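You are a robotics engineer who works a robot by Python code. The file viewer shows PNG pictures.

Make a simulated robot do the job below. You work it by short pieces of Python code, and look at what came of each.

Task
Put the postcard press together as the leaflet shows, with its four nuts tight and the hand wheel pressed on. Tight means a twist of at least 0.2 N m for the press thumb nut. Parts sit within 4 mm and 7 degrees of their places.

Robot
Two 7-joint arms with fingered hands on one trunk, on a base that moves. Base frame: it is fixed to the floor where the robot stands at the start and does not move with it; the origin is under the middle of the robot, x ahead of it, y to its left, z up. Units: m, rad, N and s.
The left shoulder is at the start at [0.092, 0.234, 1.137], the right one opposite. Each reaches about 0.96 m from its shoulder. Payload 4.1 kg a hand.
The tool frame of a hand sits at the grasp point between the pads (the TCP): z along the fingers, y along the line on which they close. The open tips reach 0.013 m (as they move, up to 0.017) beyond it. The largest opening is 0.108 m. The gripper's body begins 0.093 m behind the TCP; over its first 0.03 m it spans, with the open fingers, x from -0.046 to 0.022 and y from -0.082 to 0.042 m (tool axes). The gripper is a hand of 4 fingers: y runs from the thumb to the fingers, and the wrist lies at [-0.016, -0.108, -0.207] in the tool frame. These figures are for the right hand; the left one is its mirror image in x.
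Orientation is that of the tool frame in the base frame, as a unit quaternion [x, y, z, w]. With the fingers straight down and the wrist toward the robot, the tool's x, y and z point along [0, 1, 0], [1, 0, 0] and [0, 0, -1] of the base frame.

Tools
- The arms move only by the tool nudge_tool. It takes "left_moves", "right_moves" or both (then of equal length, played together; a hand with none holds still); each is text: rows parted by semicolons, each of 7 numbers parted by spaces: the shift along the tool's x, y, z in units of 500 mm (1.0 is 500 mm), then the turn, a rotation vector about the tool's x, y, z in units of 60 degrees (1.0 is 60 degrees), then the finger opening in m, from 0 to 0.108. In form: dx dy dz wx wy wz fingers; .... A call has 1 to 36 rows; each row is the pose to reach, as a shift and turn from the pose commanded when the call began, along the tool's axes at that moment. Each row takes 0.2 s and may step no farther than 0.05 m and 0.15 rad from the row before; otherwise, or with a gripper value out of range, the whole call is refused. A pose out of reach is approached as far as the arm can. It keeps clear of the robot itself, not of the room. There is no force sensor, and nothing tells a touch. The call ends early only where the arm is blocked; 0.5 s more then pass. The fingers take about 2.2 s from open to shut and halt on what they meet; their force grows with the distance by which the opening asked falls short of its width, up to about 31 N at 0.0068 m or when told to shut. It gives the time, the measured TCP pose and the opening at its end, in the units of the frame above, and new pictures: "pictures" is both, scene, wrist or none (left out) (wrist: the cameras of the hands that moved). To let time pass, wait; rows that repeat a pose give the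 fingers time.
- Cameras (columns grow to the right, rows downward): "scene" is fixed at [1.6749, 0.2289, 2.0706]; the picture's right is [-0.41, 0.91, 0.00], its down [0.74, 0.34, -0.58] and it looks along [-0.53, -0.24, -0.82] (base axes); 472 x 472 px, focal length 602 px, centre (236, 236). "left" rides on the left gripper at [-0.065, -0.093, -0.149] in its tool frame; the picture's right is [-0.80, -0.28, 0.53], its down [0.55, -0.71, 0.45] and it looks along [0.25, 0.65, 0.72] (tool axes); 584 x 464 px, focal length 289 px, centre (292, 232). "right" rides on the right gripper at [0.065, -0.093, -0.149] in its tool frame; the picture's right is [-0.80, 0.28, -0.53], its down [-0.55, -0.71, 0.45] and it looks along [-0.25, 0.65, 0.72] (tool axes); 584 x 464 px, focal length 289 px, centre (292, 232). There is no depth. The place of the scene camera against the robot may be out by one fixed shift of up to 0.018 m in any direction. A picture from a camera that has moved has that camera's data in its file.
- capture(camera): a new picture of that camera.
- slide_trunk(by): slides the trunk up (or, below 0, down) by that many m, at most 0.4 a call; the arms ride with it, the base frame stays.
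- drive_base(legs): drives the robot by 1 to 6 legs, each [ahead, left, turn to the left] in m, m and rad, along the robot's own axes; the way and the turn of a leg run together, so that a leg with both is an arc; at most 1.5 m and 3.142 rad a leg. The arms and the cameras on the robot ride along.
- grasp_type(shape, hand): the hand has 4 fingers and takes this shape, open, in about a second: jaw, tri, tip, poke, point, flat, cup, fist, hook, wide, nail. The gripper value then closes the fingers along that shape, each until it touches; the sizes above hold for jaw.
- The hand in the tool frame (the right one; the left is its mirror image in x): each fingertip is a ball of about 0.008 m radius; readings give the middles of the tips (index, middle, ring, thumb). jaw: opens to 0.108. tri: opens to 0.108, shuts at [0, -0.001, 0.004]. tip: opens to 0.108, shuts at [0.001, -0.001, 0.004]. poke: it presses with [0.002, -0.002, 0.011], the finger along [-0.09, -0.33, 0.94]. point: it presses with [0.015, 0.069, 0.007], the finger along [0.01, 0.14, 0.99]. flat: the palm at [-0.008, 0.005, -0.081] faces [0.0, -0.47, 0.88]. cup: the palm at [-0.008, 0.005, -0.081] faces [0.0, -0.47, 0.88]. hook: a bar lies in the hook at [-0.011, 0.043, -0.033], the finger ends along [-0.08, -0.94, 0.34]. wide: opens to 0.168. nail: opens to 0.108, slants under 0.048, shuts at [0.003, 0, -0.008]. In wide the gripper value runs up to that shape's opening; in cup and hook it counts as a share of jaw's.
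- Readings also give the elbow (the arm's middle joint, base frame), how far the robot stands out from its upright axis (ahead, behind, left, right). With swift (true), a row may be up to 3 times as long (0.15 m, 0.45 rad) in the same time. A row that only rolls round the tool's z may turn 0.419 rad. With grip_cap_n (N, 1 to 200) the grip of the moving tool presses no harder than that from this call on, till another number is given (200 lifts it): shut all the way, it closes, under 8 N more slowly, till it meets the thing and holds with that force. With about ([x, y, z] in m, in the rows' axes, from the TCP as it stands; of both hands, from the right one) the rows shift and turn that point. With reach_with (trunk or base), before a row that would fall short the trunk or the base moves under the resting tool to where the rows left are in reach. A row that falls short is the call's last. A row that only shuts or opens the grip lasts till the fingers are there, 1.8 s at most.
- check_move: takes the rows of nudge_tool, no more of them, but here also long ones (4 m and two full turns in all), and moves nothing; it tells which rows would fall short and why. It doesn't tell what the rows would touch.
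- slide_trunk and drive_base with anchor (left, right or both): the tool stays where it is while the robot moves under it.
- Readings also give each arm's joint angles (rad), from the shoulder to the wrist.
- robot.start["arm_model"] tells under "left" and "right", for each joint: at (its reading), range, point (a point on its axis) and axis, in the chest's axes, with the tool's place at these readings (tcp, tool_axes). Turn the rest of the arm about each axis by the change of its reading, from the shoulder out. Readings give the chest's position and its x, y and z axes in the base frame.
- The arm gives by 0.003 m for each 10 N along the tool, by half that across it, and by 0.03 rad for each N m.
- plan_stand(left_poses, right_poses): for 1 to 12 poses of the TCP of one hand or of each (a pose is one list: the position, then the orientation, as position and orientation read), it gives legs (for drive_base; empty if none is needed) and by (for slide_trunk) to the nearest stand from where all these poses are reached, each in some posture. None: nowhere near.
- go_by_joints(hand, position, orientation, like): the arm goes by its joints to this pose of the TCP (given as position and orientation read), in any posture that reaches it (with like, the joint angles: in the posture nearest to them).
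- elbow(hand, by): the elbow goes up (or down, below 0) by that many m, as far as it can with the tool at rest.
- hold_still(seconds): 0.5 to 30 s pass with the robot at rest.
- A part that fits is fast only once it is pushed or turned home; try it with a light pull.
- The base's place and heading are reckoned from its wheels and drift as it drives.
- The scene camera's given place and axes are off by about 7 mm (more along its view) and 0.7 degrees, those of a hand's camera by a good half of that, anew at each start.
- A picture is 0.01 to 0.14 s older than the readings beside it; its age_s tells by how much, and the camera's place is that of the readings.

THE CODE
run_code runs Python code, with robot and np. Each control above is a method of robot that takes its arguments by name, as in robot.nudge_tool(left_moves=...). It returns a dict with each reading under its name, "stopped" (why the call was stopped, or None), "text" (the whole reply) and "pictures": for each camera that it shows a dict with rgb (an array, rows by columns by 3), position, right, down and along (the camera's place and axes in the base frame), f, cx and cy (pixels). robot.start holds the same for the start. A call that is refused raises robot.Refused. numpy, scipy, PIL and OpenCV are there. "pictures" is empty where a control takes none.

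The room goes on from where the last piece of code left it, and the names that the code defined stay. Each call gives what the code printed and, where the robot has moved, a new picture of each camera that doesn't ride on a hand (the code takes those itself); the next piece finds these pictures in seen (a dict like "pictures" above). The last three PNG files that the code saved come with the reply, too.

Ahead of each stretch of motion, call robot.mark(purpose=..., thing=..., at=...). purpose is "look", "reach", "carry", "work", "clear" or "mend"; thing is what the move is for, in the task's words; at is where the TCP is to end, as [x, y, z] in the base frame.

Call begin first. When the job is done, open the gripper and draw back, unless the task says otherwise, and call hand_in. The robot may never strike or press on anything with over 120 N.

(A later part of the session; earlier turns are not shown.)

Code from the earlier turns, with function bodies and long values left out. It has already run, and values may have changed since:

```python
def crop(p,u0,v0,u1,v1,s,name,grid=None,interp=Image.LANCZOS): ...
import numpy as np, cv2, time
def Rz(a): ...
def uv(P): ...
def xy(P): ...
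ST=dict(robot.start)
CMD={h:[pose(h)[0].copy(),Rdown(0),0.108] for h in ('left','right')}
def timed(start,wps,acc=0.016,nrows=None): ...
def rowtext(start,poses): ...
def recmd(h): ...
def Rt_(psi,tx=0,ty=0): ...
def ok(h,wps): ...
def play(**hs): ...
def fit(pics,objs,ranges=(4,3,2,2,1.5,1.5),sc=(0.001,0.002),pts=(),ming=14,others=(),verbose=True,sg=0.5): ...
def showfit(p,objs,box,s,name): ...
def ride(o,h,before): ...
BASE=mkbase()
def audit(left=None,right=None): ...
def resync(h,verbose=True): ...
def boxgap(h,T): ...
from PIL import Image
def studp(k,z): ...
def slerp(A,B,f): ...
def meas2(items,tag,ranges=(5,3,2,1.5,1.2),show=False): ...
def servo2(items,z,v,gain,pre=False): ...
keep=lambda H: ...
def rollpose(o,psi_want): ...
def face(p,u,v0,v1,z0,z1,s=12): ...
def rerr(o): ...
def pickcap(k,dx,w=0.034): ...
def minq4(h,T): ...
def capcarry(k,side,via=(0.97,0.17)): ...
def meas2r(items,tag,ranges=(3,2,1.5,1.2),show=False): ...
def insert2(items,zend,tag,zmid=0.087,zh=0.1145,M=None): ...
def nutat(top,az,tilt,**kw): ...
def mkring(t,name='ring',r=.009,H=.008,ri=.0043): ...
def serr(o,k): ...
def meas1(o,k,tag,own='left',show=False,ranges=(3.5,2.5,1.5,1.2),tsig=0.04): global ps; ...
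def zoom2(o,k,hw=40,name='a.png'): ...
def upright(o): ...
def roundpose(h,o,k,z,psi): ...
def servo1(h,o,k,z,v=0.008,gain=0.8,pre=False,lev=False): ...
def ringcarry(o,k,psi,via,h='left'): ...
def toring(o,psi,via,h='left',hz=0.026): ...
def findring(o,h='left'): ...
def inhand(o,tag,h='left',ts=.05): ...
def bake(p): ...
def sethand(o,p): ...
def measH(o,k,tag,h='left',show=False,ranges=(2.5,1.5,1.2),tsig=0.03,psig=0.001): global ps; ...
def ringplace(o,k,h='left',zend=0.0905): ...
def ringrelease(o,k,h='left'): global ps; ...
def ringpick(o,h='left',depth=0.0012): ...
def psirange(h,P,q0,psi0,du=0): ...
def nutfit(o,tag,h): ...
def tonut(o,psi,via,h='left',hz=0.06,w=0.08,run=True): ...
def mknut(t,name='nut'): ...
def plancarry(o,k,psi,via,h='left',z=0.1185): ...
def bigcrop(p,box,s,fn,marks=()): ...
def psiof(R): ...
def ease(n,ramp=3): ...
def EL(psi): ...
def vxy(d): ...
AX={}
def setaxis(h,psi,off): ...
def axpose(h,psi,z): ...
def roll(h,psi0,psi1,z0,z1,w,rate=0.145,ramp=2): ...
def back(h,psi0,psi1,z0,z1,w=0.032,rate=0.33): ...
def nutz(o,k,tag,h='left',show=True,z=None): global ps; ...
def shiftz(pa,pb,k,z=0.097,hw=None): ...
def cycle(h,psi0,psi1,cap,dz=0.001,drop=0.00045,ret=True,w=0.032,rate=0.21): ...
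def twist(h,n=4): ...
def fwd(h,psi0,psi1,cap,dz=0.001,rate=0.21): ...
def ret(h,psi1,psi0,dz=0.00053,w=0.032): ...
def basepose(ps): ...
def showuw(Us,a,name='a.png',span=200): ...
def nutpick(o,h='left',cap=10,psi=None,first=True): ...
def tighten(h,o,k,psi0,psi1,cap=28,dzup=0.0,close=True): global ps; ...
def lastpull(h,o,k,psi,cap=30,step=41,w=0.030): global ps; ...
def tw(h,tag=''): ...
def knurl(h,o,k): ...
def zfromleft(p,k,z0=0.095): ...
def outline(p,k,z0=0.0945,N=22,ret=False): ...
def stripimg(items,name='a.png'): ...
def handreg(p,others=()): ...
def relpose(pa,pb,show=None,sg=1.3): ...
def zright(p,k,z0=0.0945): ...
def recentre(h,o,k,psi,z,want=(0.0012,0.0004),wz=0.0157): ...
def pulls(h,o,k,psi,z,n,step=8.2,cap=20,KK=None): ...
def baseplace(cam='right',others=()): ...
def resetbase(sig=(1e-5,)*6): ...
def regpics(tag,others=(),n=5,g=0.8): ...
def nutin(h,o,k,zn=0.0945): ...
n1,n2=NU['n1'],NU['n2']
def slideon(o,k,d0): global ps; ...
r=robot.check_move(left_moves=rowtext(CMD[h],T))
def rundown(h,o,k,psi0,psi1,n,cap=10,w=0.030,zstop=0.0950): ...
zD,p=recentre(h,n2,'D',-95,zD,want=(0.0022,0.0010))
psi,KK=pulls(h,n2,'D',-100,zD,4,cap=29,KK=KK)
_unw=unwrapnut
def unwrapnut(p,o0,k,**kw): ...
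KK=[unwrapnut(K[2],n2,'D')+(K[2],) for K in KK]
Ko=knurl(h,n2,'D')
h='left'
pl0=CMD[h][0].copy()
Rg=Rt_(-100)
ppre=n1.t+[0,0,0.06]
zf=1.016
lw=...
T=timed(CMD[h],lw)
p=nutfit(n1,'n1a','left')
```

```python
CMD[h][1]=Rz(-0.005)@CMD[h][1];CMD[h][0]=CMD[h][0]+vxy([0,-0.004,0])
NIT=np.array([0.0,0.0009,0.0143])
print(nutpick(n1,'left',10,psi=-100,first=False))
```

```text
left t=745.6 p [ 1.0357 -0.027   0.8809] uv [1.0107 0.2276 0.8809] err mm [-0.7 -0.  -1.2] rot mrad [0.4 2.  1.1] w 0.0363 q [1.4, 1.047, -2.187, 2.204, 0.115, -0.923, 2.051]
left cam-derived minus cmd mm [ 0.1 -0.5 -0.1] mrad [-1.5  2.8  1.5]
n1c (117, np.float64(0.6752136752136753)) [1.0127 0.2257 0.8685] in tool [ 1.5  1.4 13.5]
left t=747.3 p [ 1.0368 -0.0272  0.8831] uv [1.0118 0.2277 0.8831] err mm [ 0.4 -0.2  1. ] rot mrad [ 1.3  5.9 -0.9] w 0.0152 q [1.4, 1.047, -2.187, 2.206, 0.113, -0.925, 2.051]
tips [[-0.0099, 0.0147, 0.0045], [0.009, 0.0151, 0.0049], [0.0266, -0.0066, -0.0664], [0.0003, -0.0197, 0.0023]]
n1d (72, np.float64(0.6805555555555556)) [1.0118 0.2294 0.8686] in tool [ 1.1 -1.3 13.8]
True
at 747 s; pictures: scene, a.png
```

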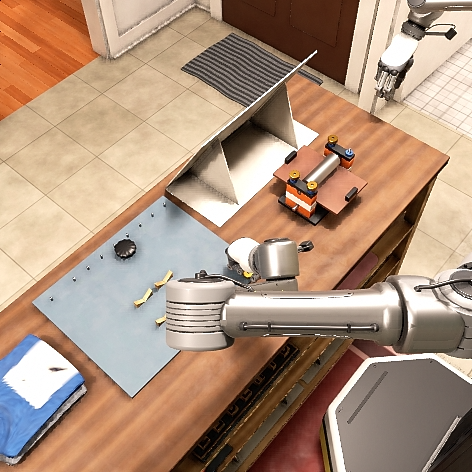

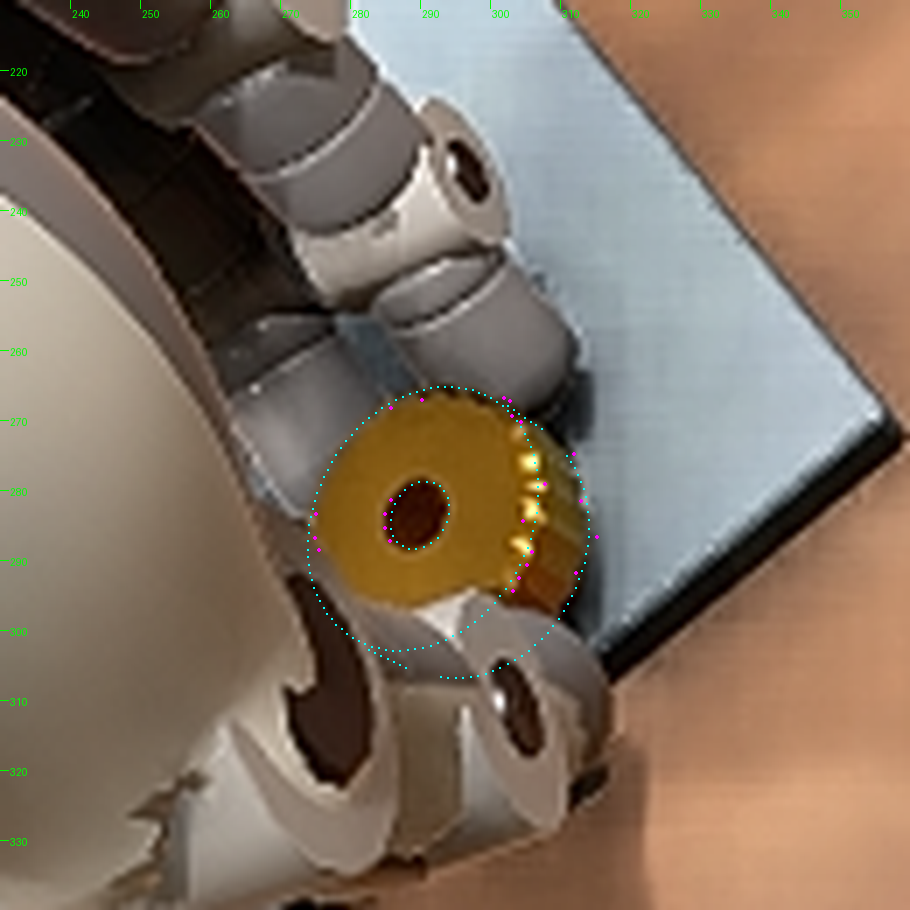

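```python
dn=np.array([0.0004,0.0007,0.0015]);n1.t=n1.t+CMD['left'][1]@dn+[-0.0035,0.001,0];n1.tool=(n1.tool[0]+dn,n1.tool[1]);resetbase()
T=plancarry(n1,'C',-45,(0.90,0.226),z=0.1155)
print([ (uv(p)[0].round(3),uv(p)[2].round(3)) for p,R,w in T])
robot.mark(purpose='carry',thing='thumb nut',at=(studp('C',0.0985)+[0,0,0.016]).tolist())
assert all(p[2]>1.012 for p,R,w in T if 0.73<uv(p)[0]<0.84)
b=recmd('left');play(left=T);ride(n1,'left',b);resync('left')
ps=measH(n1,'C','n1e','left',show=True)
```

```text
16 min q4 1.49 box 0.168
left ik err 0.0002 margin 0.15 end q [ 1.96 -0.07 -1.8   1.49  1.59 -1.51  2.66] leaflet gap 0.143
right ik err 0.0000 margin 0.52 end q [ 0.72  1.3  -0.75  1.4   2.08 -1.33 -1.37] leaflet gap 0.191
arm gap 0.137
16 rows; every row is in reach
left fingertips at the last pose, as now bent (base frame): [[0.658, 0.052, 1.0], [0.675, 0.06, 1.0], [0.679, 0.088, 1.071], [0.65, 0.086, 1.002]]
True
[(np.float64(1.011), np.float64(0.89)), (np.float64(1.011), np.float64(0.902)), (np.float64(1.004), np.float64(0.921)), (np.float64(0.98), np.float64(0.944)), (np.float64(0.955), np.float64(0.966)), (np.float64(0.93), np.float64(0.989)), (np.float64(0.898), np.float64(1.007)), (np.float64(0.861), np.float64(1.016)), (np.float64(0.823), np.float64(1.017)), (np.float64(0.785), np.float64(1.017)), (np.float64(0.748), np.float64(1.017)), (np.float64(0.71), np.float64(1.017)), (np.float64(0.672), np.float64(1.017)), (np.float64(0.639), np.float64(1.017)), (np.float64(0.623), np.float64(1.012)), (np.float64(0.623), np.float64(1.005))]
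left t=751.8 p [0.6604 0.0708 1.0053] uv [0.6229 0.2305 1.0053] err mm [0.5 1.7 0.6] rot mrad [ 1.6 -5.8 -5.6] w 0.0167 q [1.805, -0.038, -1.658, 1.513, 1.426, -1.702, 2.663]
left cam-derived minus cmd mm [-0.9  0.2  0.3] mrad [ 1.3 -4.1 -5. ]
n1e [(548, 0.8), (49, 0.59), (585, 0.83), (67, 0.97)] rel stud [  1.5   4.1 116.1] tilt [-2.  -1.8] slip [0. 0. 0.]
at 752 s; pictures: scene, a.png
```

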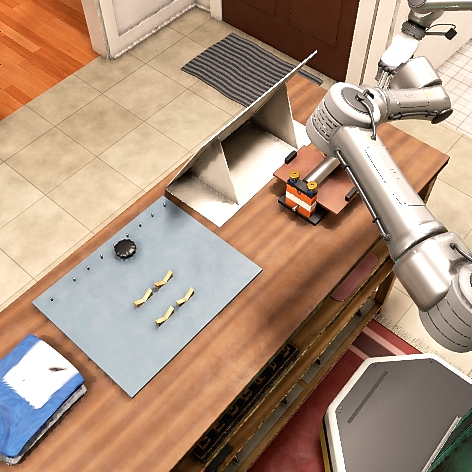

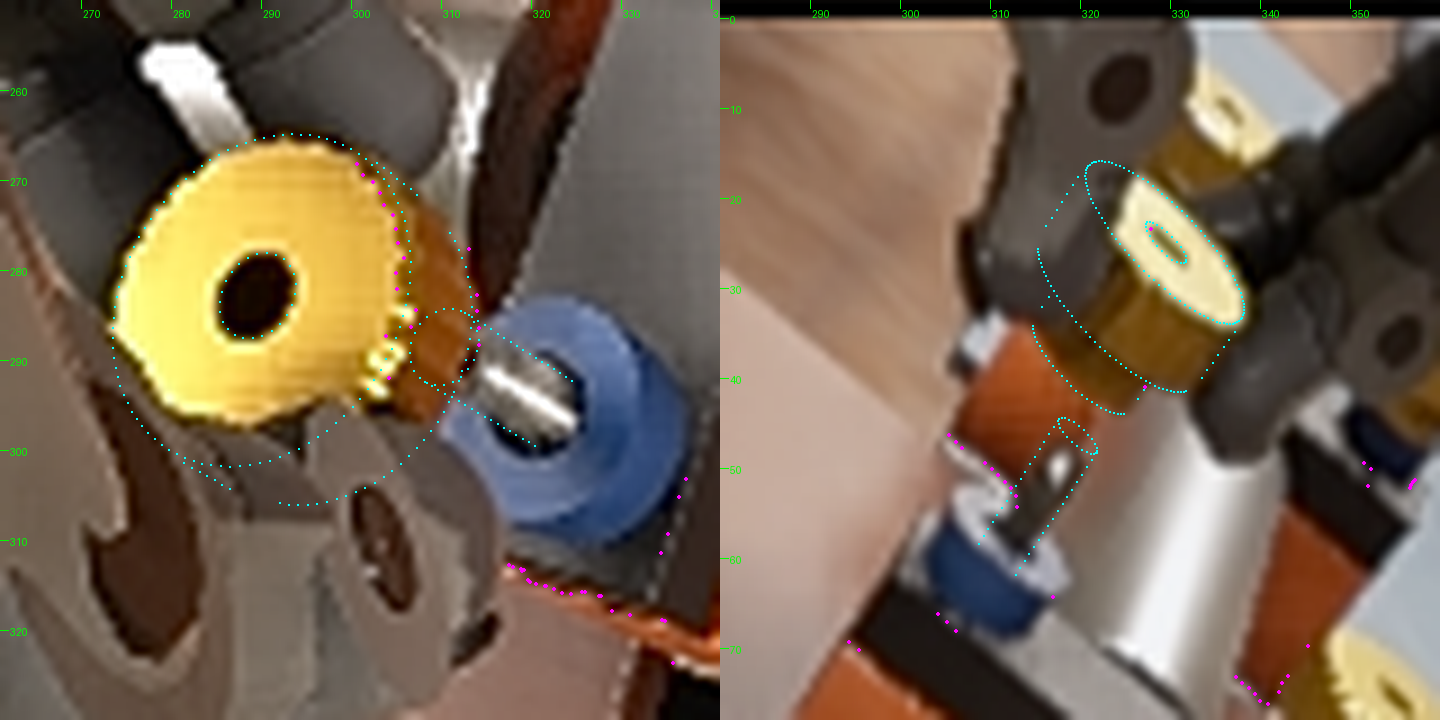

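```python
sethand(n1,ps[0]);servo1('left',n1,'C',0.1103,v=0.005,gain=0.88);resync('left')
ps=measH(n1,'C','n1f','left',show=True)
```

```text
left t=752.7 p [0.6583 0.0645 0.9986] uv [0.6224 0.2239 0.9986] err mm [ 0.5 -1.4 -0.3] rot mrad [ 1.6 -5.8 -5.6] w 0.0167 q [1.796, -0.047, -1.669, 1.489, 1.417, -1.693, 2.651]
left cam-derived minus cmd mm [ 0.3 -0.2  0.8] mrad [ 0.9 -4.9 -5. ]
n1f [(457, 0.83), (49, 0.69), (569, 0.81), (66, 0.97)] rel stud [  0.5  -0.9 110.3] tilt [-2.2 -1.1] slip [0. 0. 0.]
at 753 s; pictures: scene, a.png
```

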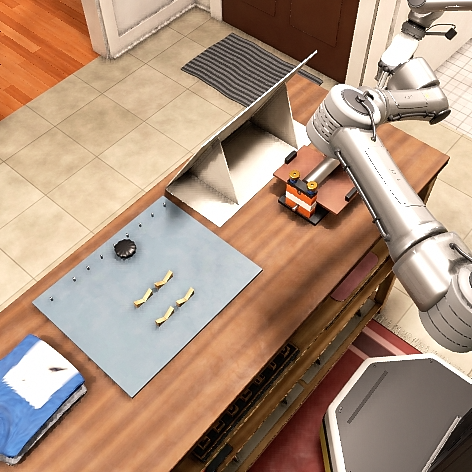

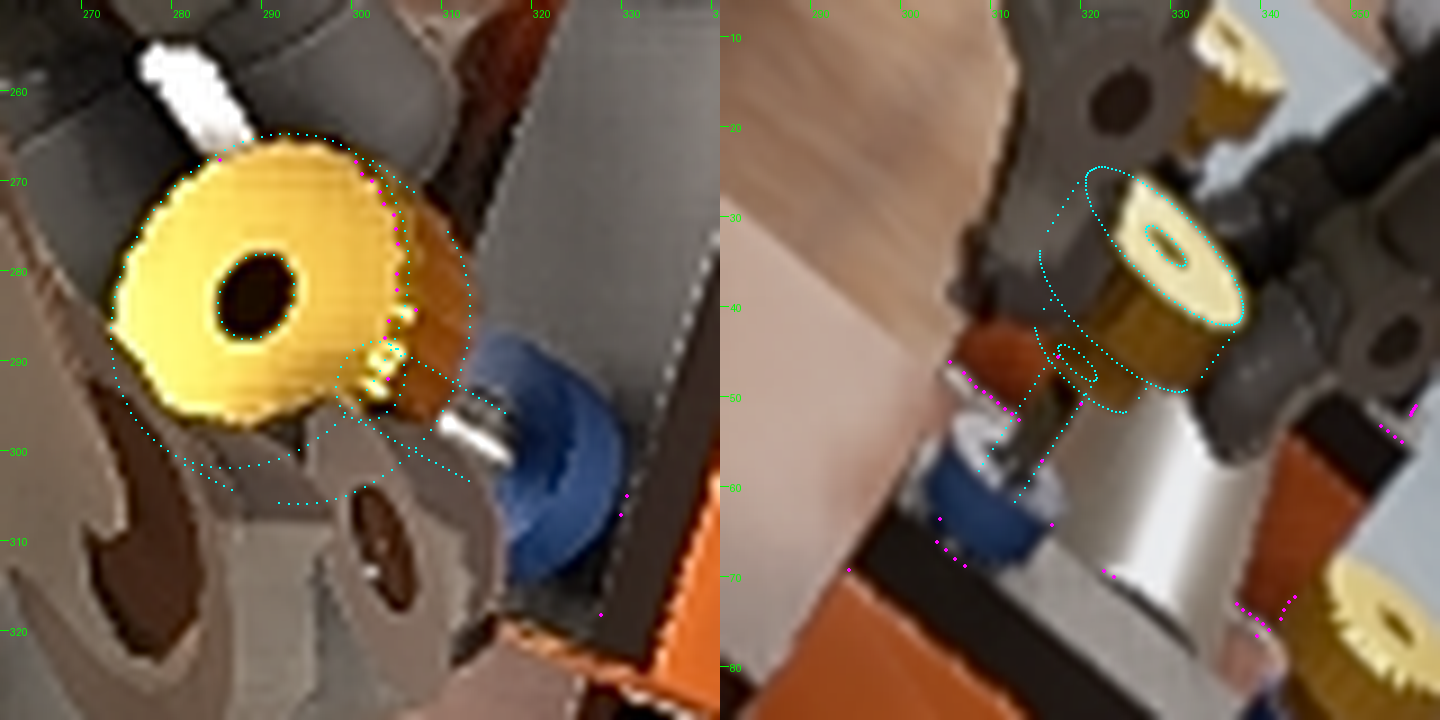

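```python
print(slideon(n1,'C',(-0.0008,0.0009)))
```

```text
left t=754.2 p [0.6576 0.0653 0.9898] uv [0.6215 0.2245 0.9898] err mm [ 0.4 -1.7 -1.4] rot mrad [ 1.6 -5.8 -5.6] w 0.0138 q [1.784, -0.056, -1.679, 1.482, 1.407, -1.686, 2.655]
left cam-derived minus cmd mm [ 0.5 -1.2 -0.5] mrad [ 1.6 -4.8 -5.6]
n1g [(449, 0.81), (45, 0.58), (546, 0.82), (63, 0.9)] rel stud [ -0.1  -0.3 100.5] tilt [ 0.  -0.5] slip [0. 0. 0.]
left t=755.3 p [0.6579 0.0659 0.9893] uv [0.6217 0.2251 0.9893] err mm [ 0.7 -1.1  2.3] rot mrad [ 1.6 -5.8 -5.6] w 0.0161 q [1.778, -0.063, -1.684, 1.471, 1.405, -1.684, 2.651]
left cam-derived minus cmd mm [-0.1 -0.5  1.1] mrad [-0.4 -5.6 -5.9]
n1i [(447, 0.83), (46, 0.59), (535, 0.8), (59, 0.93)] rel stud [-0.5 -0.2 98.6] tilt [0.1 0.2] slip [0. 0. 0.]
[ 2.1823 -0.0172 15.025 ]
True
at 755 s; pictures: scene, a.png
```

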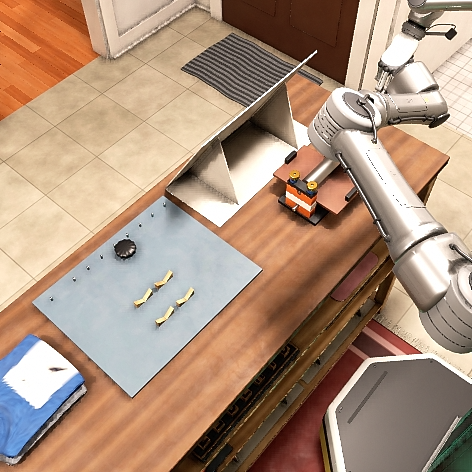

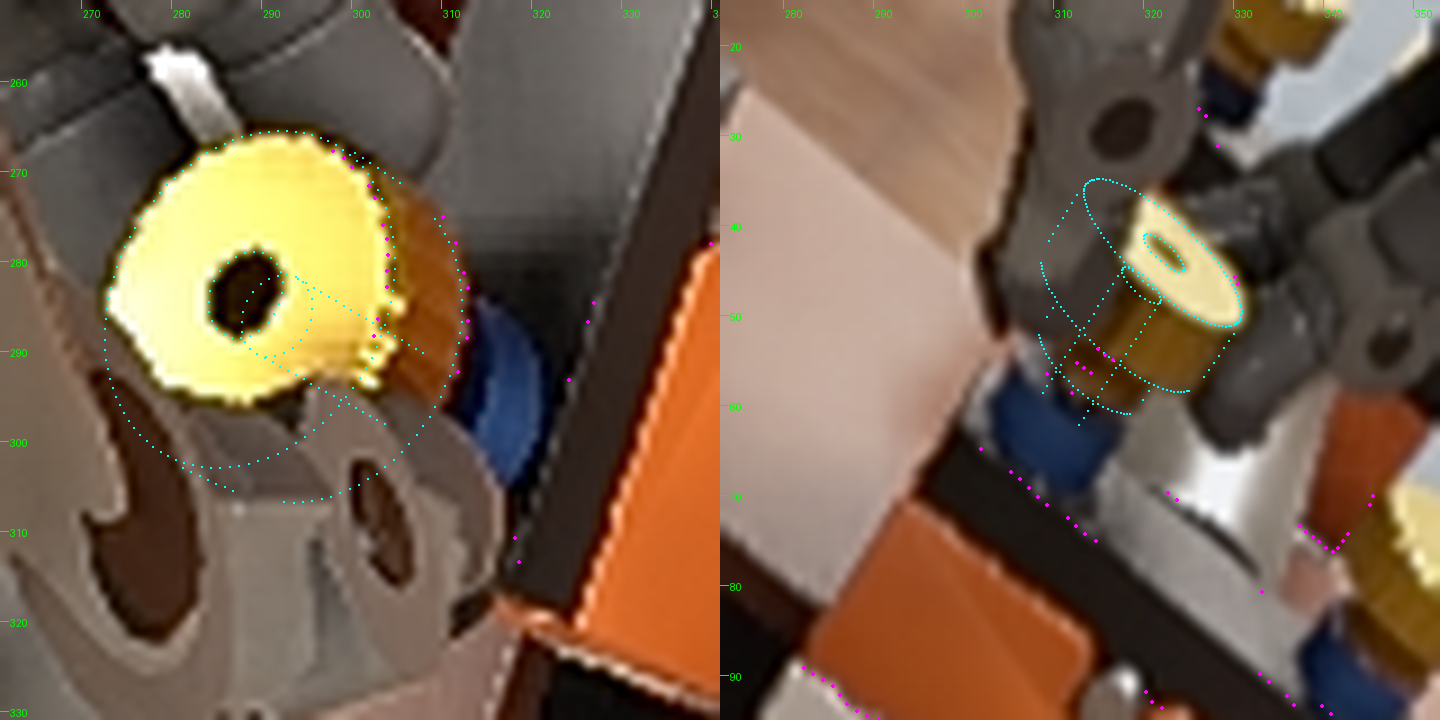

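```python
h='left';setaxis(h,-45,(0.0020,0.0));z0=CMD[h][0][2]
T=roll(h,-45,-228,z0,z0,0.0)
print(len(T),minq4(h,T),boxgap(h,T));audit(left=T)
r=robot.check_move(left_moves=rowtext(CMD[h],T));assert 'short' not in r['text'] and minq4(h,T)>0.85
robot.mark(purpose='work',thing='thumb nut',at=T[-1][0].tolist())
T=T+[(T[-1][0],T[-1][1],0.030)];AX[h]['off']=np.array([0.0006,0.0004,0])
T=T+[axpose(h,-220,z0+0.0012)+(0.030,)]+roll(h,-220,-38,z0+0.0012,z0+0.0012,0.030,rate=0.36);print(len(T))
play(left=T,grip_cap_n=10)
nutz(n1,'C','n1j',z=0.098)
```

```text
24 1.2106854391578423 0.09404983935528705
left ik err 0.0004 margin 0.35 end q [ 1.45  0.14 -1.23  1.21  2.   -1.29 -1.18] leaflet gap 0.067
right ik err 0.0000 margin 0.52 end q [ 0.68  1.28 -0.68  1.41  2.04 -1.36 -1.34] leaflet gap 0.191
arm gap 0.131
Traceback (most recent call last):
  File "code266", line 4, in <module>
    r=robot.check_move(left_moves=rowtext(CMD[h],T));assert 'short' not in r['text'] and minq4(h,T)>0.85
                                                            ^^^^^^^^^^^^^^^^^^^^^^^^^^^^^^^^^^^^^^^^^^^^
AssertionError
at 755 s; pictures: scene
```

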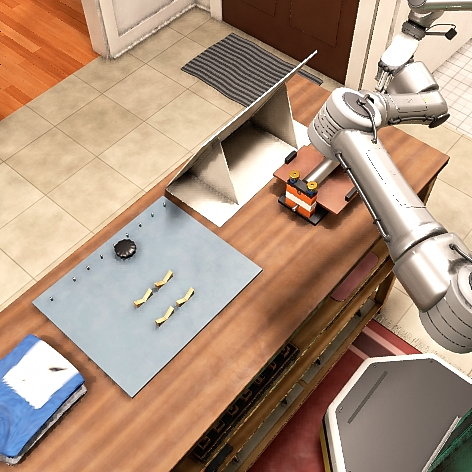

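```python
print(r['text'])
for e in(-222,-215,-210):
    T=roll(h,-45,e,z0,z0,0.0);print(e,robot.check_move(left_moves=rowtext(CMD[h],T))['text'][:200])
```

```text
left hand would fall short: row 24 (row 24: the arm would meet the robot's body; short by 0.0 m and 2.443 rad; another posture of the arm reaches the last pose; with reach_with the robot looks for a place from which the rows are in reach)
left fingertips at the last pose, as now bent (base frame): [[0.661, 0.082, 0.983], [0.644, 0.073, 0.983], [0.637, 0.05, 1.058], [0.667, 0.051, 0.984]]
-222 every row is in reach
left fingertips at the last pose, as now bent (base frame): [[0.659, 0.082, 0.983], [0.643, 0.071, 0.983], [0.638, 0.048, 1.058], [0.668, 0.052, 0.984]]
-215 every row is in reach
left fingertips at the last pose, as now bent (base frame): [[0.657, 0.082, 0.983], [0.642, 0.07, 0.983], [0.641, 0.046, 1.058], [0.669, 0.054, 0.984]]
-210 every row is in reach
left fingertips at the last pose, as now bent (base frame): [[0.655, 0.082, 0.983], [0.642, 0.068, 0.983], [0.642, 0.044, 1.058], [0.67, 0.055, 0.984]]
at 755 s; pictures: scene
```

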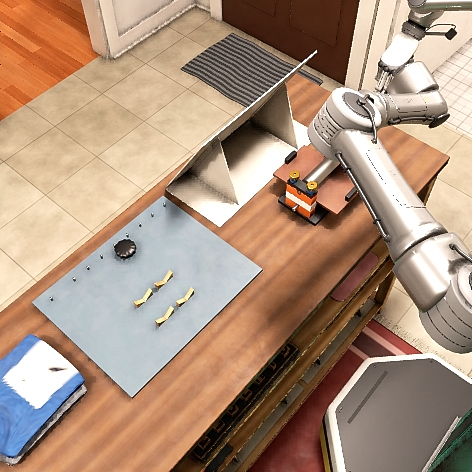

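```python
T=roll(h,-45,-220,z0,z0,0.0)
robot.mark(purpose='work',thing='thumb nut',at=T[-1][0].tolist())
T=T+[(T[-1][0],T[-1][1],0.030)];AX[h]['off']=np.array([0.0006,0.0004,0])
T=T+[axpose(h,-212,z0+0.0012)+(0.030,)]+roll(h,-212,-42,z0+0.0012,z0+0.0012,0.030,rate=0.36);print(len(T))
play(left=T,grip_cap_n=10)
nutz(n1,'C','n1j',z=0.098)
```

```text
35
left t=763.6 p [0.6569 0.0671 0.9887] uv [0.6204 0.226  0.9887] err mm [-1.3 -0.9  0.5] rot mrad [ 3.1 -3.2  2.7] w 0.0316 q [1.845, -0.075, -1.717, 1.456, 1.506, -1.646, 2.695]
n1j [(454, 0.82), (94, 0.66), (551, 0.78), (105, 0.91)] rel stud [-0.91 -0.07 98.44] in tool [ 0.9  0.3 15.2] own [[-3.0, 1.1, -1.7, -5.6, -6.8, 0.0], [1.5, -2.3, -1.0, -1.1, -1.9, -2.5]]
at 764 s; pictures: scene, a.png
```

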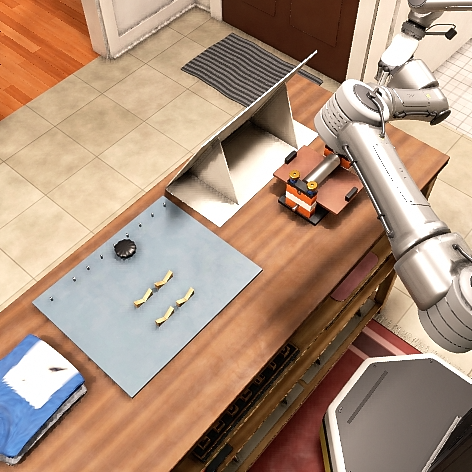

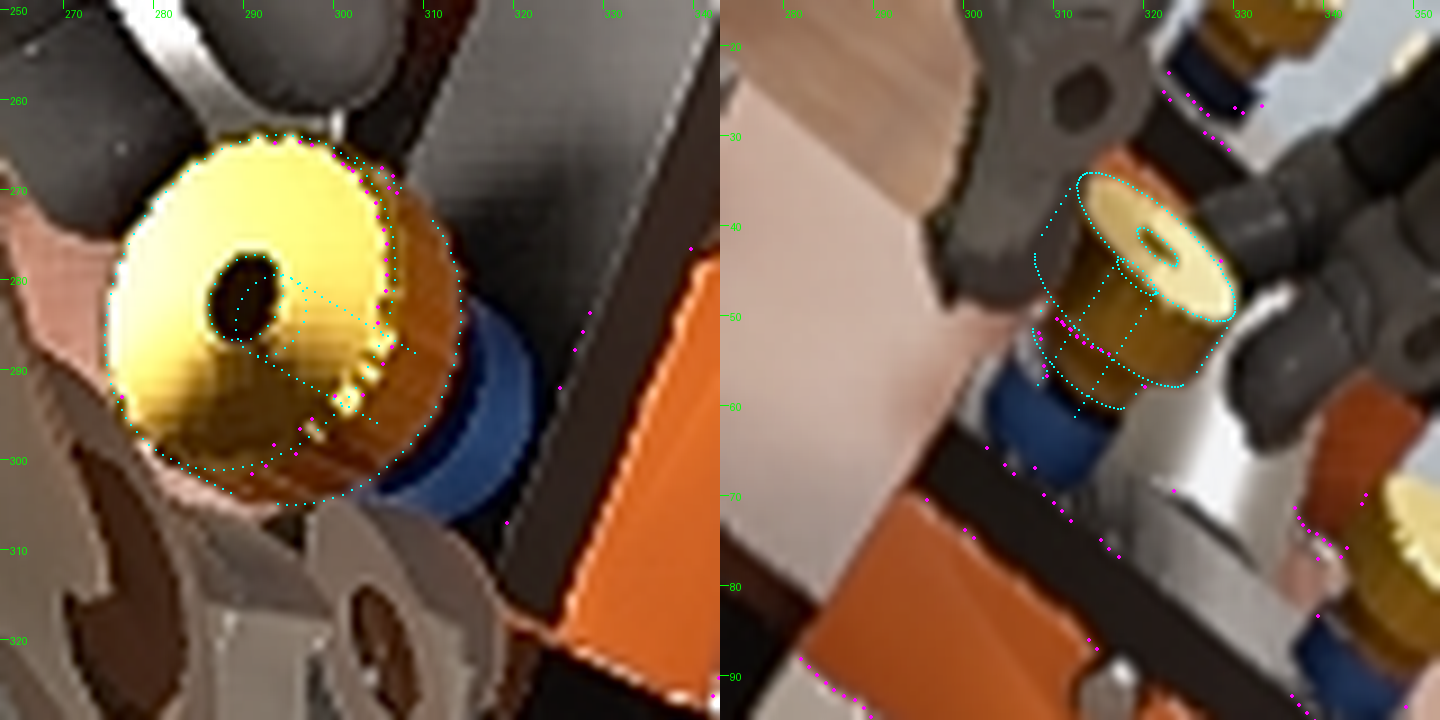

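```python
zs=rundown('left',n1,'C',-42,-220,7,zstop=0.0950)
```

```text
left t=771.3 p [0.6574 0.0675 0.9881] uv [0.6208 0.2266 0.9881] err mm [-0.8 -0.5  0.3] rot mrad [ 1.2 -3.8  2.1] w 0.0308 q [1.84, -0.075, -1.717, 1.456, 1.499, -1.648, 2.697]
n1r479 [(455, 0.82), (87, 0.7), (551, 0.79), (97, 0.92)] rel stud [-0.79 -0.17 97.87] in tool [ 0.9  0.  14.4] own [[-3.0, 0.4, -2.1, -5.3, -6.4, 2.2], [1.2, -2.3, -1.8, -1.6, -4.5, -2.1]]
left t=779.0 p [0.6586 0.0677 0.9879] uv [0.6219 0.227  0.9879] err mm [ 0.4 -0.3  0.6] rot mrad [ 5.  -2.7  2.1] w 0.0308 q [1.857, -0.068, -1.719, 1.464, 1.517, -1.639, 2.7]
n1r481 [(456, 0.82), (95, 0.65), (565, 0.77), (106, 0.88)] rel stud [-0.76 -0.08 97.43] in tool [ 0.5  0.1 16. ] own [[-2.3, 0.7, 0.1, -6.1, -7.7, 1.3], [1.8, -2.8, -0.9, -0.6, -1.6, -2.2]]
left t=786.9 p [0.6577 0.0682 0.988 ] uv [0.6209 0.2273 0.988 ] err mm [-0.5  0.2  1.1] rot mrad [ 4.4 -0.7  2.1] w 0.0303 q [1.873, -0.07, -1.73, 1.466, 1.531, -1.62, 2.702]
n1r483 [(454, 0.83), (96, 0.69), (546, 0.8), (107, 0.89)] rel stud [-0.83 -0.09 97.02] in tool [ 1.   0.5 15.8] own [[-3.8, 0.1, -2.1, -5.8, -7.3, 1.9], [1.2, -2.9, -1.7, 0.3, -4.8, -2.2]]
left t=794.6 p [0.6581 0.0677 0.9867] uv [0.6214 0.2269 0.9867] err mm [-0.1 -0.3  0.3] rot mrad [ 3.1 -3.2  0.2] w 0.0309 q [1.869, -0.075, -1.731, 1.459, 1.529, -1.627, 2.695]
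n1r485 [(457, 0.83), (91, 0.64), (541, 0.82), (103, 0.92)] rel stud [-0.77 -0.   96.57] in tool [ 1.   0.5 15.5] own [[-3.2, 1.1, -0.2, -4.1, -8.1, -0.0], [1.1, -2.4, -1.5, -0.1, -4.1, -2.6]]
left t=802.3 p [0.6568 0.0671 0.9858] uv [0.6203 0.226  0.9858] err mm [-1.4 -0.9 -0.2] rot mrad [5.7 1.7 0.2] w 0.0312 q [1.864, -0.066, -1.723, 1.47, 1.52, -1.628, 2.7]
n1r487 [(456, 0.8), (92, 0.65), (558, 0.81), (95, 0.93)] rel stud [-0.85 -0.03 96.11] in tool [ 0.3 -0.1 15.5] own [[-3.9, 0.7, -1.7, -3.9, -7.4, 0.3], [0.8, -2.3, -1.2, -0.9, -3.6, -1.8]]
left t=810.1 p [0.6582 0.0685 0.9861] uv [0.6213 0.2277 0.9861] err mm [-0.   0.5  0.6] rot mrad [ 4.4 -0.8  2.7] w 0.0304 q [1.873, -0.07, -1.733, 1.464, 1.532, -1.618, 2.7]
n1r489 [(458, 0.81), (101, 0.64), (545, 0.81), (96, 0.81)] rel stud [-0.68 -0.06 95.43] in tool [ 0.4  1.  15.5] own [[-4.1, -0.2, 0.0, -5.6, -8.3, 1.8], [0.8, -1.9, -1.4, -2.0, -3.6, -2.0]]
left t=818.0 p [0.6577 0.0681 0.9858] uv [0.621  0.2272 0.9858] err mm [-0.5  0.1  0.7] rot mrad [ 1.9  0.6 -3.6] w 0.0277 q [1.861, -0.072, -1.728, 1.466, 1.515, -1.628, 2.7]
n1r491 [(450, 0.8), (95, 0.67), (545, 0.78), (97, 0.93)] rel stud [-0.76 -0.18 95.2 ] in tool [ 1.   1.1 15.8] own [[-3.5, 1.4, -0.5, -3.7, -8.1, -0.3], [1.1, -2.6, -1.1, 0.6, -3.3, -2.1]]
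[98.44 97.87 97.43 97.02 96.57 96.11 95.43 95.2 ]
at 818 s; pictures: scene, a.png
```

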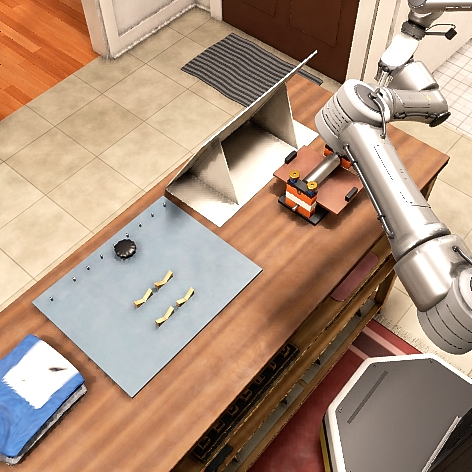

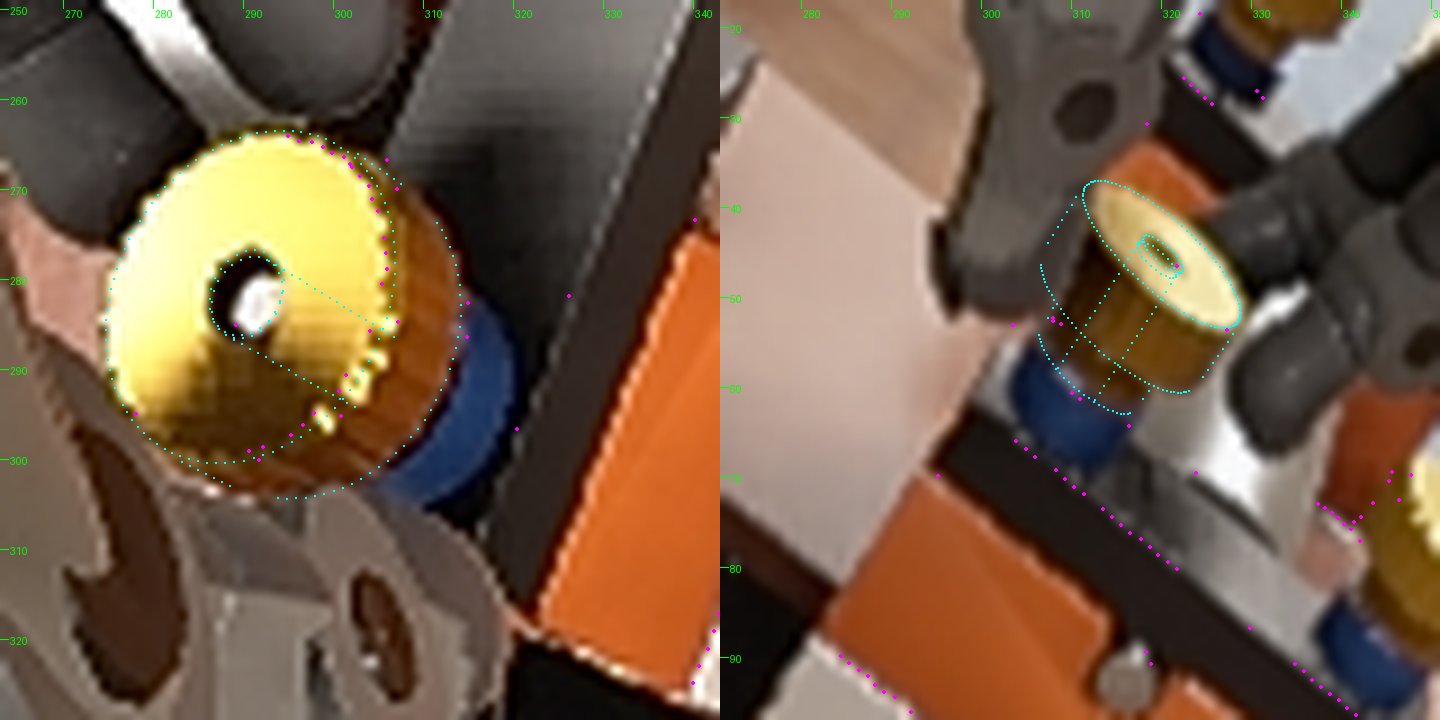

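```python
h='left';zC=CMD[h][0][2];AX[h]['P']=AX[h]['P']+Rt_(-42)@np.array([0.0001,0.0003,0]);AX[h]['off']=np.array([0.0021,0.0009,0])
play(left=[axpose(h,-42,zC)+(0.030,)]+[axpose(h,-42,zC)+(0.0,)]*2+roll(h,-42,-75,zC,zC,0.0,rate=0.07,ramp=1),grip_cap_n=20);tw(h,'-75')
play(left=roll(h,-75,-128,zC,zC,0.0,rate=0.06,ramp=1),grip_cap_n=25);tw(h,'-128')
psi,KK=pulls(h,n1,'C',-128,zC,2,cap=25,KK=[knurl(h,n1,'C')])
```

```text
left t=821.5 p [0.654  0.0682 0.9848] uv [0.6173 0.2264 0.9848] err mm [-2.8  0.2 -0.3] rot mrad [ 2.  -2.  -0.2] w 0.0145 q [1.798, 0.07, -1.747, 1.716, 1.152, -1.461, 2.363]
   -75 twist mrad [ 0.7 -1.5  1.8] pos [-3.6 -0.3 -0.3] tips [[-9.0, 12.0, 4.1], [10.3, 17.1, 4.2], [0.7, -15.6, 3.1]]
left t=825.2 p [0.6537 0.0733 0.9851] uv [0.6158 0.2313 0.9851] err mm [-4.1  5.1  0. ] rot mrad [ 2.6  5.4 -6.6] w 0.0128 q [1.752, 0.293, -1.857, 1.873, 0.759, -0.869, 1.723]
   -128 twist mrad [ 2.9  6.8 -4.9] pos [-5.1  6.4  0.2] tips [[-9.4, 8.2, 2.7], [10.3, 17.1, 4.2], [-1.5, -11.0, 2.0]]
left t=826.3 p [0.6533 0.0745 0.9855] uv [0.6151 0.2323 0.9855] err mm [-4.8  6.4  0.4] rot mrad [ 7.5  4.9 -4.9] w 0.0099 q [1.751, 0.314, -1.869, 1.861, 0.757, -0.75, 1.593]
   -136 twist mrad [ 6.5  4.8 -3.1] pos [-6.4  6.3 -0.3] tips [[-8.5, 3.8, 1.8], [4.2, 16.4, 4.2], [-1.4, -10.2, 1.7]]
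left t=827.4 p [0.6543 0.0757 0.9846] uv [0.6158 0.2337 0.9846] err mm [-4.   7.7 -0.5] rot mrad [ 2.3  3.3 -8.3] w 0.0091 q [1.773, 0.333, -1.901, 1.848, 0.771, -0.614, 1.468]
   -144 twist mrad [  5.8   7.3 -10. ] pos [-6.2  7.7 -0.5] tips [[-7.3, 0.5, -0.5], [8.0, 18.2, 4.7], [-1.8, -4.4, 0.6]]
at 827 s; pictures: scene, a.png, c.png
```

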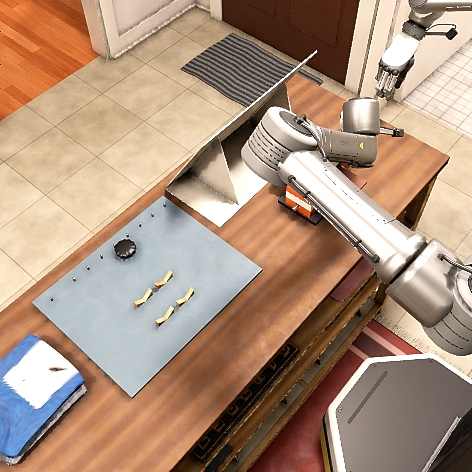

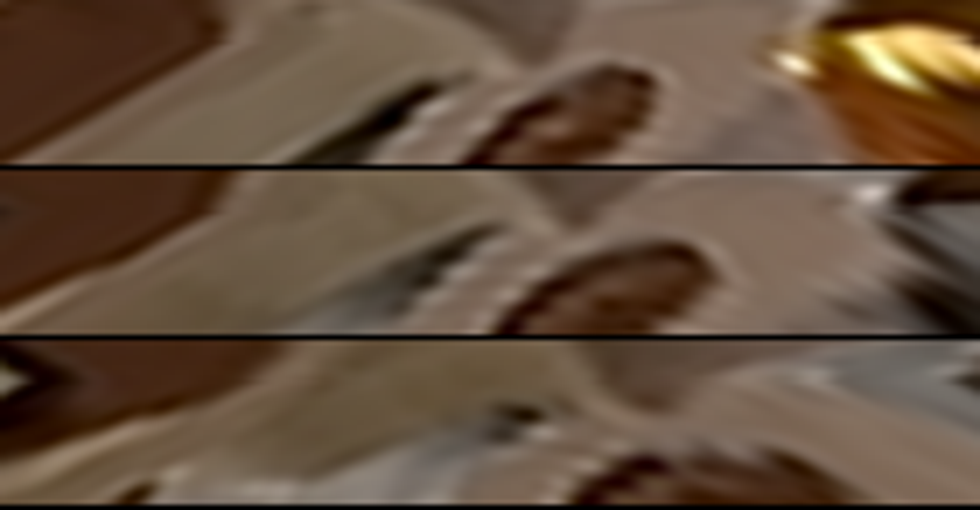

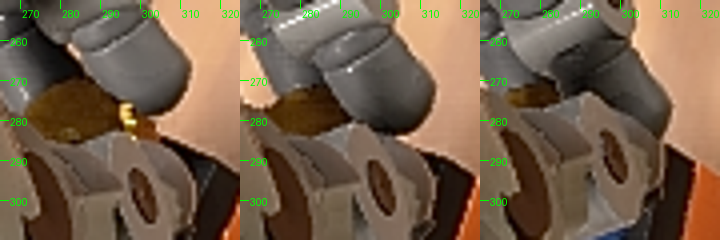

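```python
robot.mark(purpose='mend',thing='thumb nut',at=CMD[h][0].tolist())
play(left=[axpose(h,psi,zC)+(0.034,)]);tw(h,'open')
p=baseplace('right',[n1]);resetbase();it,p=nutin(h,n1,'C',0.0948);crop(p,255,240,335,320,9,'c.png',grid=10,interp=Image.BICUBIC)
```

```text
left t=829.1 p [0.6593 0.0678 0.985 ] uv [0.6226 0.2273 0.985 ] err mm [ 1.  -0.2 -0.1] rot mrad [-1.7  1.1 -1.1] w 0.0359 q [1.777, 0.34, -1.904, 1.848, 0.775, -0.616, 1.464]
   open twist mrad [ 1.4  2.9 -3.9] pos [-0.1  1.  -0.2] tips [[-9.6, 24.5, 3.6], [9.2, 24.9, 3.7], [1.7, -26.5, 2.6]]
[0.6965 0.2013 0.8735] yaw 0.7973950012255325 (522, np.float64(0.764367816091954))
   nut in tool [ 2.9  3.3 14.6] (117, np.float64(0.5470085470085471)) rel stud [-0.5  0.3 94.8]
at 829 s; pictures: scene, c.png
```

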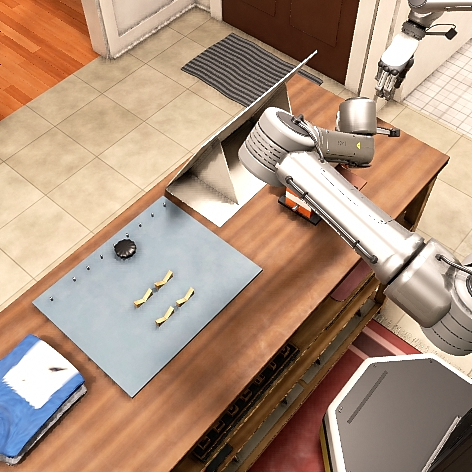

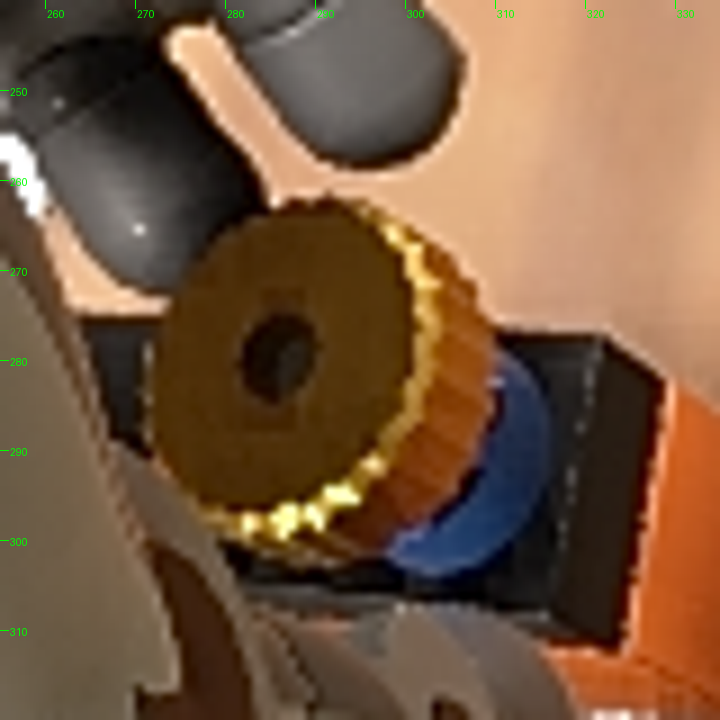

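```python
BT=np.array([0.697,0.2012,0.8742]);BY=0.7;resetbase()
AX[h]['P']=AX[h]['P']+Rt_(psi)@np.array([it[0]-0.0021,it[1]-0.0009,0])*0.7;AX[h]['off']=np.array([0.0014,0.0008,0])
play(left=[axpose(h,psi+5,zC)+(0.031,)]+roll(h,psi+5,-70,zC,zC+0.0005,0.031,rate=0.3));zC+=0.0005;tw(h,'open')
zC,p=recentre(h,n1,'C',-70,zC,want=(0.0014,0.0008));KK=[unwrapnut(p,n1,'C')+(p,)]
def pulls2(h,o,k,psi,z,caps,KK,step=8.2,want=0.0016):
    for cap in caps:
        play(**{h:roll(h,psi,psi-step,z,z,0.0,rate=0.05,ramp=1)},grip_cap_n=cap);psi-=step;tw(h,'%.0f cap %d'%(psi,cap));it,p=nutin(h,o,k,0.0948);KK.append(unwrapnut(p,o,k)+(p,))
        tp=np.array(ST[h+'_fingertips'])
        if abs(it[0]-want)>0.0035 or abs(tp[0,1]-tp[1,1])>0.0065: print('grip is running off');break
        if abs(it[0]-want)>0.0012: AX[h]['off'][0]-=0.5*(it[0]-want)
    KK=KK[-6:];showuw([K[0] for K in KK],KK[len(KK)//2][1],span=140);ims=[np.array(crop(K[2],265,250,325,310,4,'c.png',grid=10,interp=Image.BICUBIC)) for K in KK];Image.fromarray(np.hstack(ims)).save('c.png')
    return psi,KK
robot.mark(purpose='work',thing='thumb nut',at=axpose(h,-130,zC)[0].tolist())
play(left=[axpose(h,-70,zC)+(0.030,)]+[axpose(h,-70,zC)+(0.0,)]*3,grip_cap_n=20);tw(h,'closed')
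psi,KK=pulls2(h,n1,'C',-70,zC,[20,25,25,25,25],KK)
```

```text
left t=830.8 p [0.655  0.0678 0.9843] uv [0.6184 0.2263 0.9843] err mm [-1.1  1.  -1.3] rot mrad [ 4.1 -1.8  4.5] w 0.031 q [1.789, 0.047, -1.728, 1.677, 1.19, -1.513, 2.412]
   open twist mrad [-0.6 -1.5  6.4] pos [-1.5  0.8 -1.6] tips [[-8.3, 23.1, 4.0], [9.9, 23.0, 3.8], [1.7, -24.1, 2.9]]
   nut in tool [ 2.1  3.4 15.8] (116, np.float64(0.6637931034482759)) rel stud [-0.9 -0.5 94.8]
left t=832.5 p [0.6546 0.0643 0.9848] uv [0.6189 0.2228 0.9848] err mm [-2.3 -0.3 -0.7] rot mrad [ 0.2 -4.   0.5] w 0.0168 q [1.789, 0.049, -1.73, 1.677, 1.19, -1.511, 2.407]
   closed twist mrad [-1.7 -4.6  3.1] pos [-1.5  0.  -0.8] tips [[-9.3, 14.5, 4.0], [11.0, 15.4, 4.3], [0.3, -16.6, 3.1]]
left t=833.6 p [0.6568 0.0657 0.9847] uv [0.6207 0.2247 0.9847] err mm [-0.2  1.  -0.8] rot mrad [-2.1 -4.   1.7] w 0.0165 q [1.784, 0.089, -1.751, 1.731, 1.112, -1.442, 2.32]
   -78 cap 20 twist mrad [-1.5 -1.7  2.9] pos [-0.6 -0.2 -2. ] tips [[-10.5, 15.4, 4.3], [10.3, 13.1, 3.6], [0.1, -18.3, 2.5]]
   nut in tool [ 0.7  0.7 15.8] (52, np.float64(0.6153846153846154)) rel stud [-0.4 -0.  94.8]
left t=834.7 p [0.6568 0.0659 0.9847] uv [0.6206 0.2249 0.9847] err mm [-0.2  1.2 -0.8] rot mrad [ 3.6 -4.4  2.5] w 0.0151 q [1.777, 0.127, -1.766, 1.775, 1.04, -1.367, 2.227]
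   -86 cap 25 twist mrad [ 2.9 -1.1  4.1] pos [-0.8 -0.4 -0. ] tips [[-8.9, 14.9, 4.4], [10.3, 13.1, 3.6], [0.3, -17.7, 3.5]]
   nut in tool [ 1.2  1.4 16.2] (46, np.float64(0.6304347826086957)) rel stud [-0.  -0.3 94.8]
left t=835.8 p [0.6579 0.0659 0.9856] uv [0.6217 0.2251 0.9856] err mm [0.8 1.2 0.1] rot mrad [ 3.9 -0.7  4.5] w 0.015 q [1.782, 0.168, -1.787, 1.817, 0.977, -1.281, 2.143]
   -95 cap 25 twist mrad [2.3 0.2 7.5] pos [-1.6  1.2 -0.9] tips [[-10.1, 14.8, 3.8], [10.3, 13.1, 3.6], [0.2, -15.8, 3.2]]
   nut in tool [ 0.5  1.5 16.4] (44, np.float64(0.5909090909090909)) rel stud [-0.4 -0.1 94.8]
left t=836.9 p [0.6577 0.0655 0.9855] uv [0.6216 0.2247 0.9855] err mm [0.5 0.9 0. ] rot mrad [ 1.5 -2.4  4.8] w 0.0147 q [1.777, 0.199, -1.812, 1.84, 0.909, -1.19, 2.047]
   -103 cap 25 twist mrad [-1.6 -3.8  7.4] pos [-0.3  1.2  0.6] tips [[-10.1, 14.8, 3.8], [10.3, 13.1, 3.6], [0.0, -16.4, 3.4]]
   nut in tool [-2.8 -4.   8.8] (74, np.float64(0.6891891891891891)) rel stud [ 0.8  1.8 94.8]
grip is running off
at 837 s; pictures: scene, a.png, c.png
```

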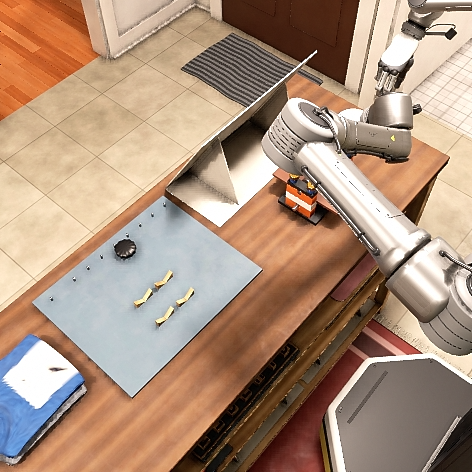

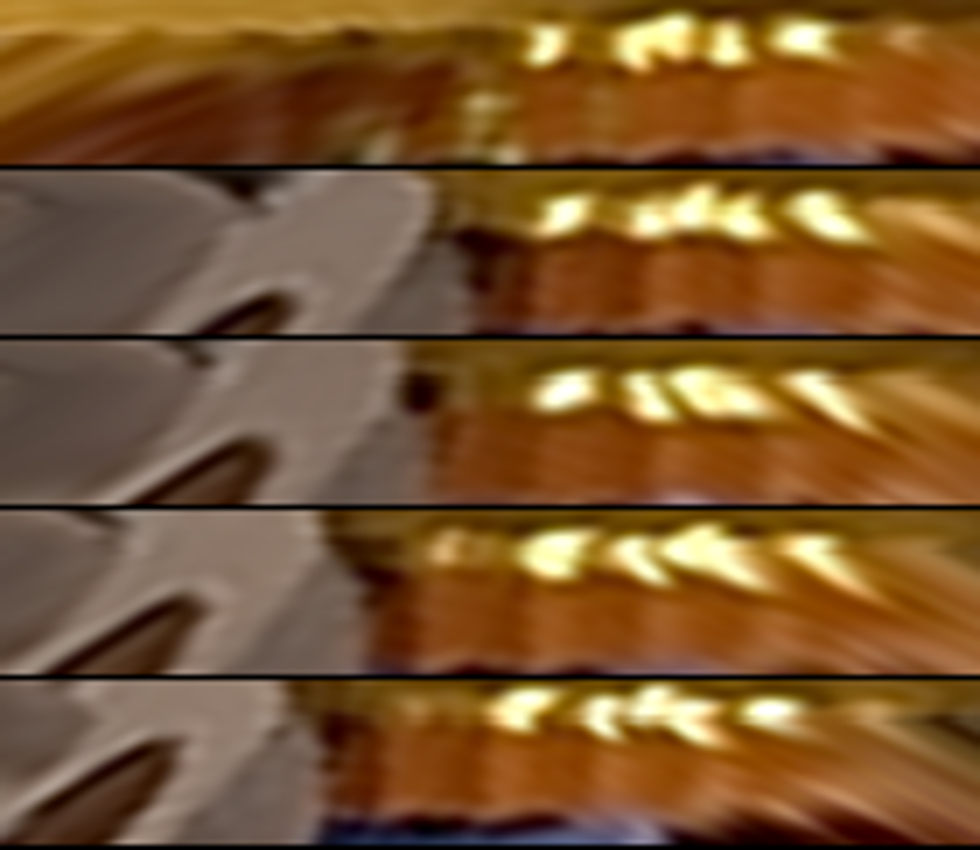

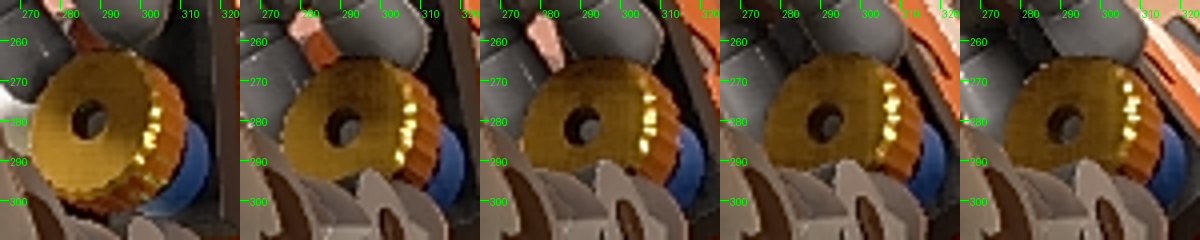

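```python
psi,KK=pulls(h,n1,'C',psi,zC,2,cap=29,KK=KK[-2:])
```

```text
left t=838.0 p [0.6576 0.0664 0.9855] uv [0.6213 0.2255 0.9855] err mm [0.2 1.9 0. ] rot mrad [-2.5 -1.3  9.2] w 0.014 q [1.765, 0.236, -1.824, 1.859, 0.848, -1.1, 1.946]
   -111 twist mrad [-0.9  1.7  9.4] pos [-0.5  2.5 -0.9] tips [[-12.3, 14.7, 3.4], [12.1, 14.0, 3.8], [-0.1, -16.1, 2.2]]
left t=839.1 p [0.6566 0.0652 0.9851] uv [0.6206 0.2241 0.9851] err mm [-0.9  0.7 -0.4] rot mrad [ 1.1 -2.6  8.1] w 0.0144 q [1.763, 0.264, -1.847, 1.862, 0.808, -0.986, 1.84]
   -119 twist mrad [ 1.5 -0.2 10.4] pos [-0.6  1.4 -0.9] tips [[-8.5, 15.5, 3.5], [11.6, 13.3, 3.1], [-0.1, -16.1, 2.2]]
at 839 s; pictures: scene, a.png, c.png
```

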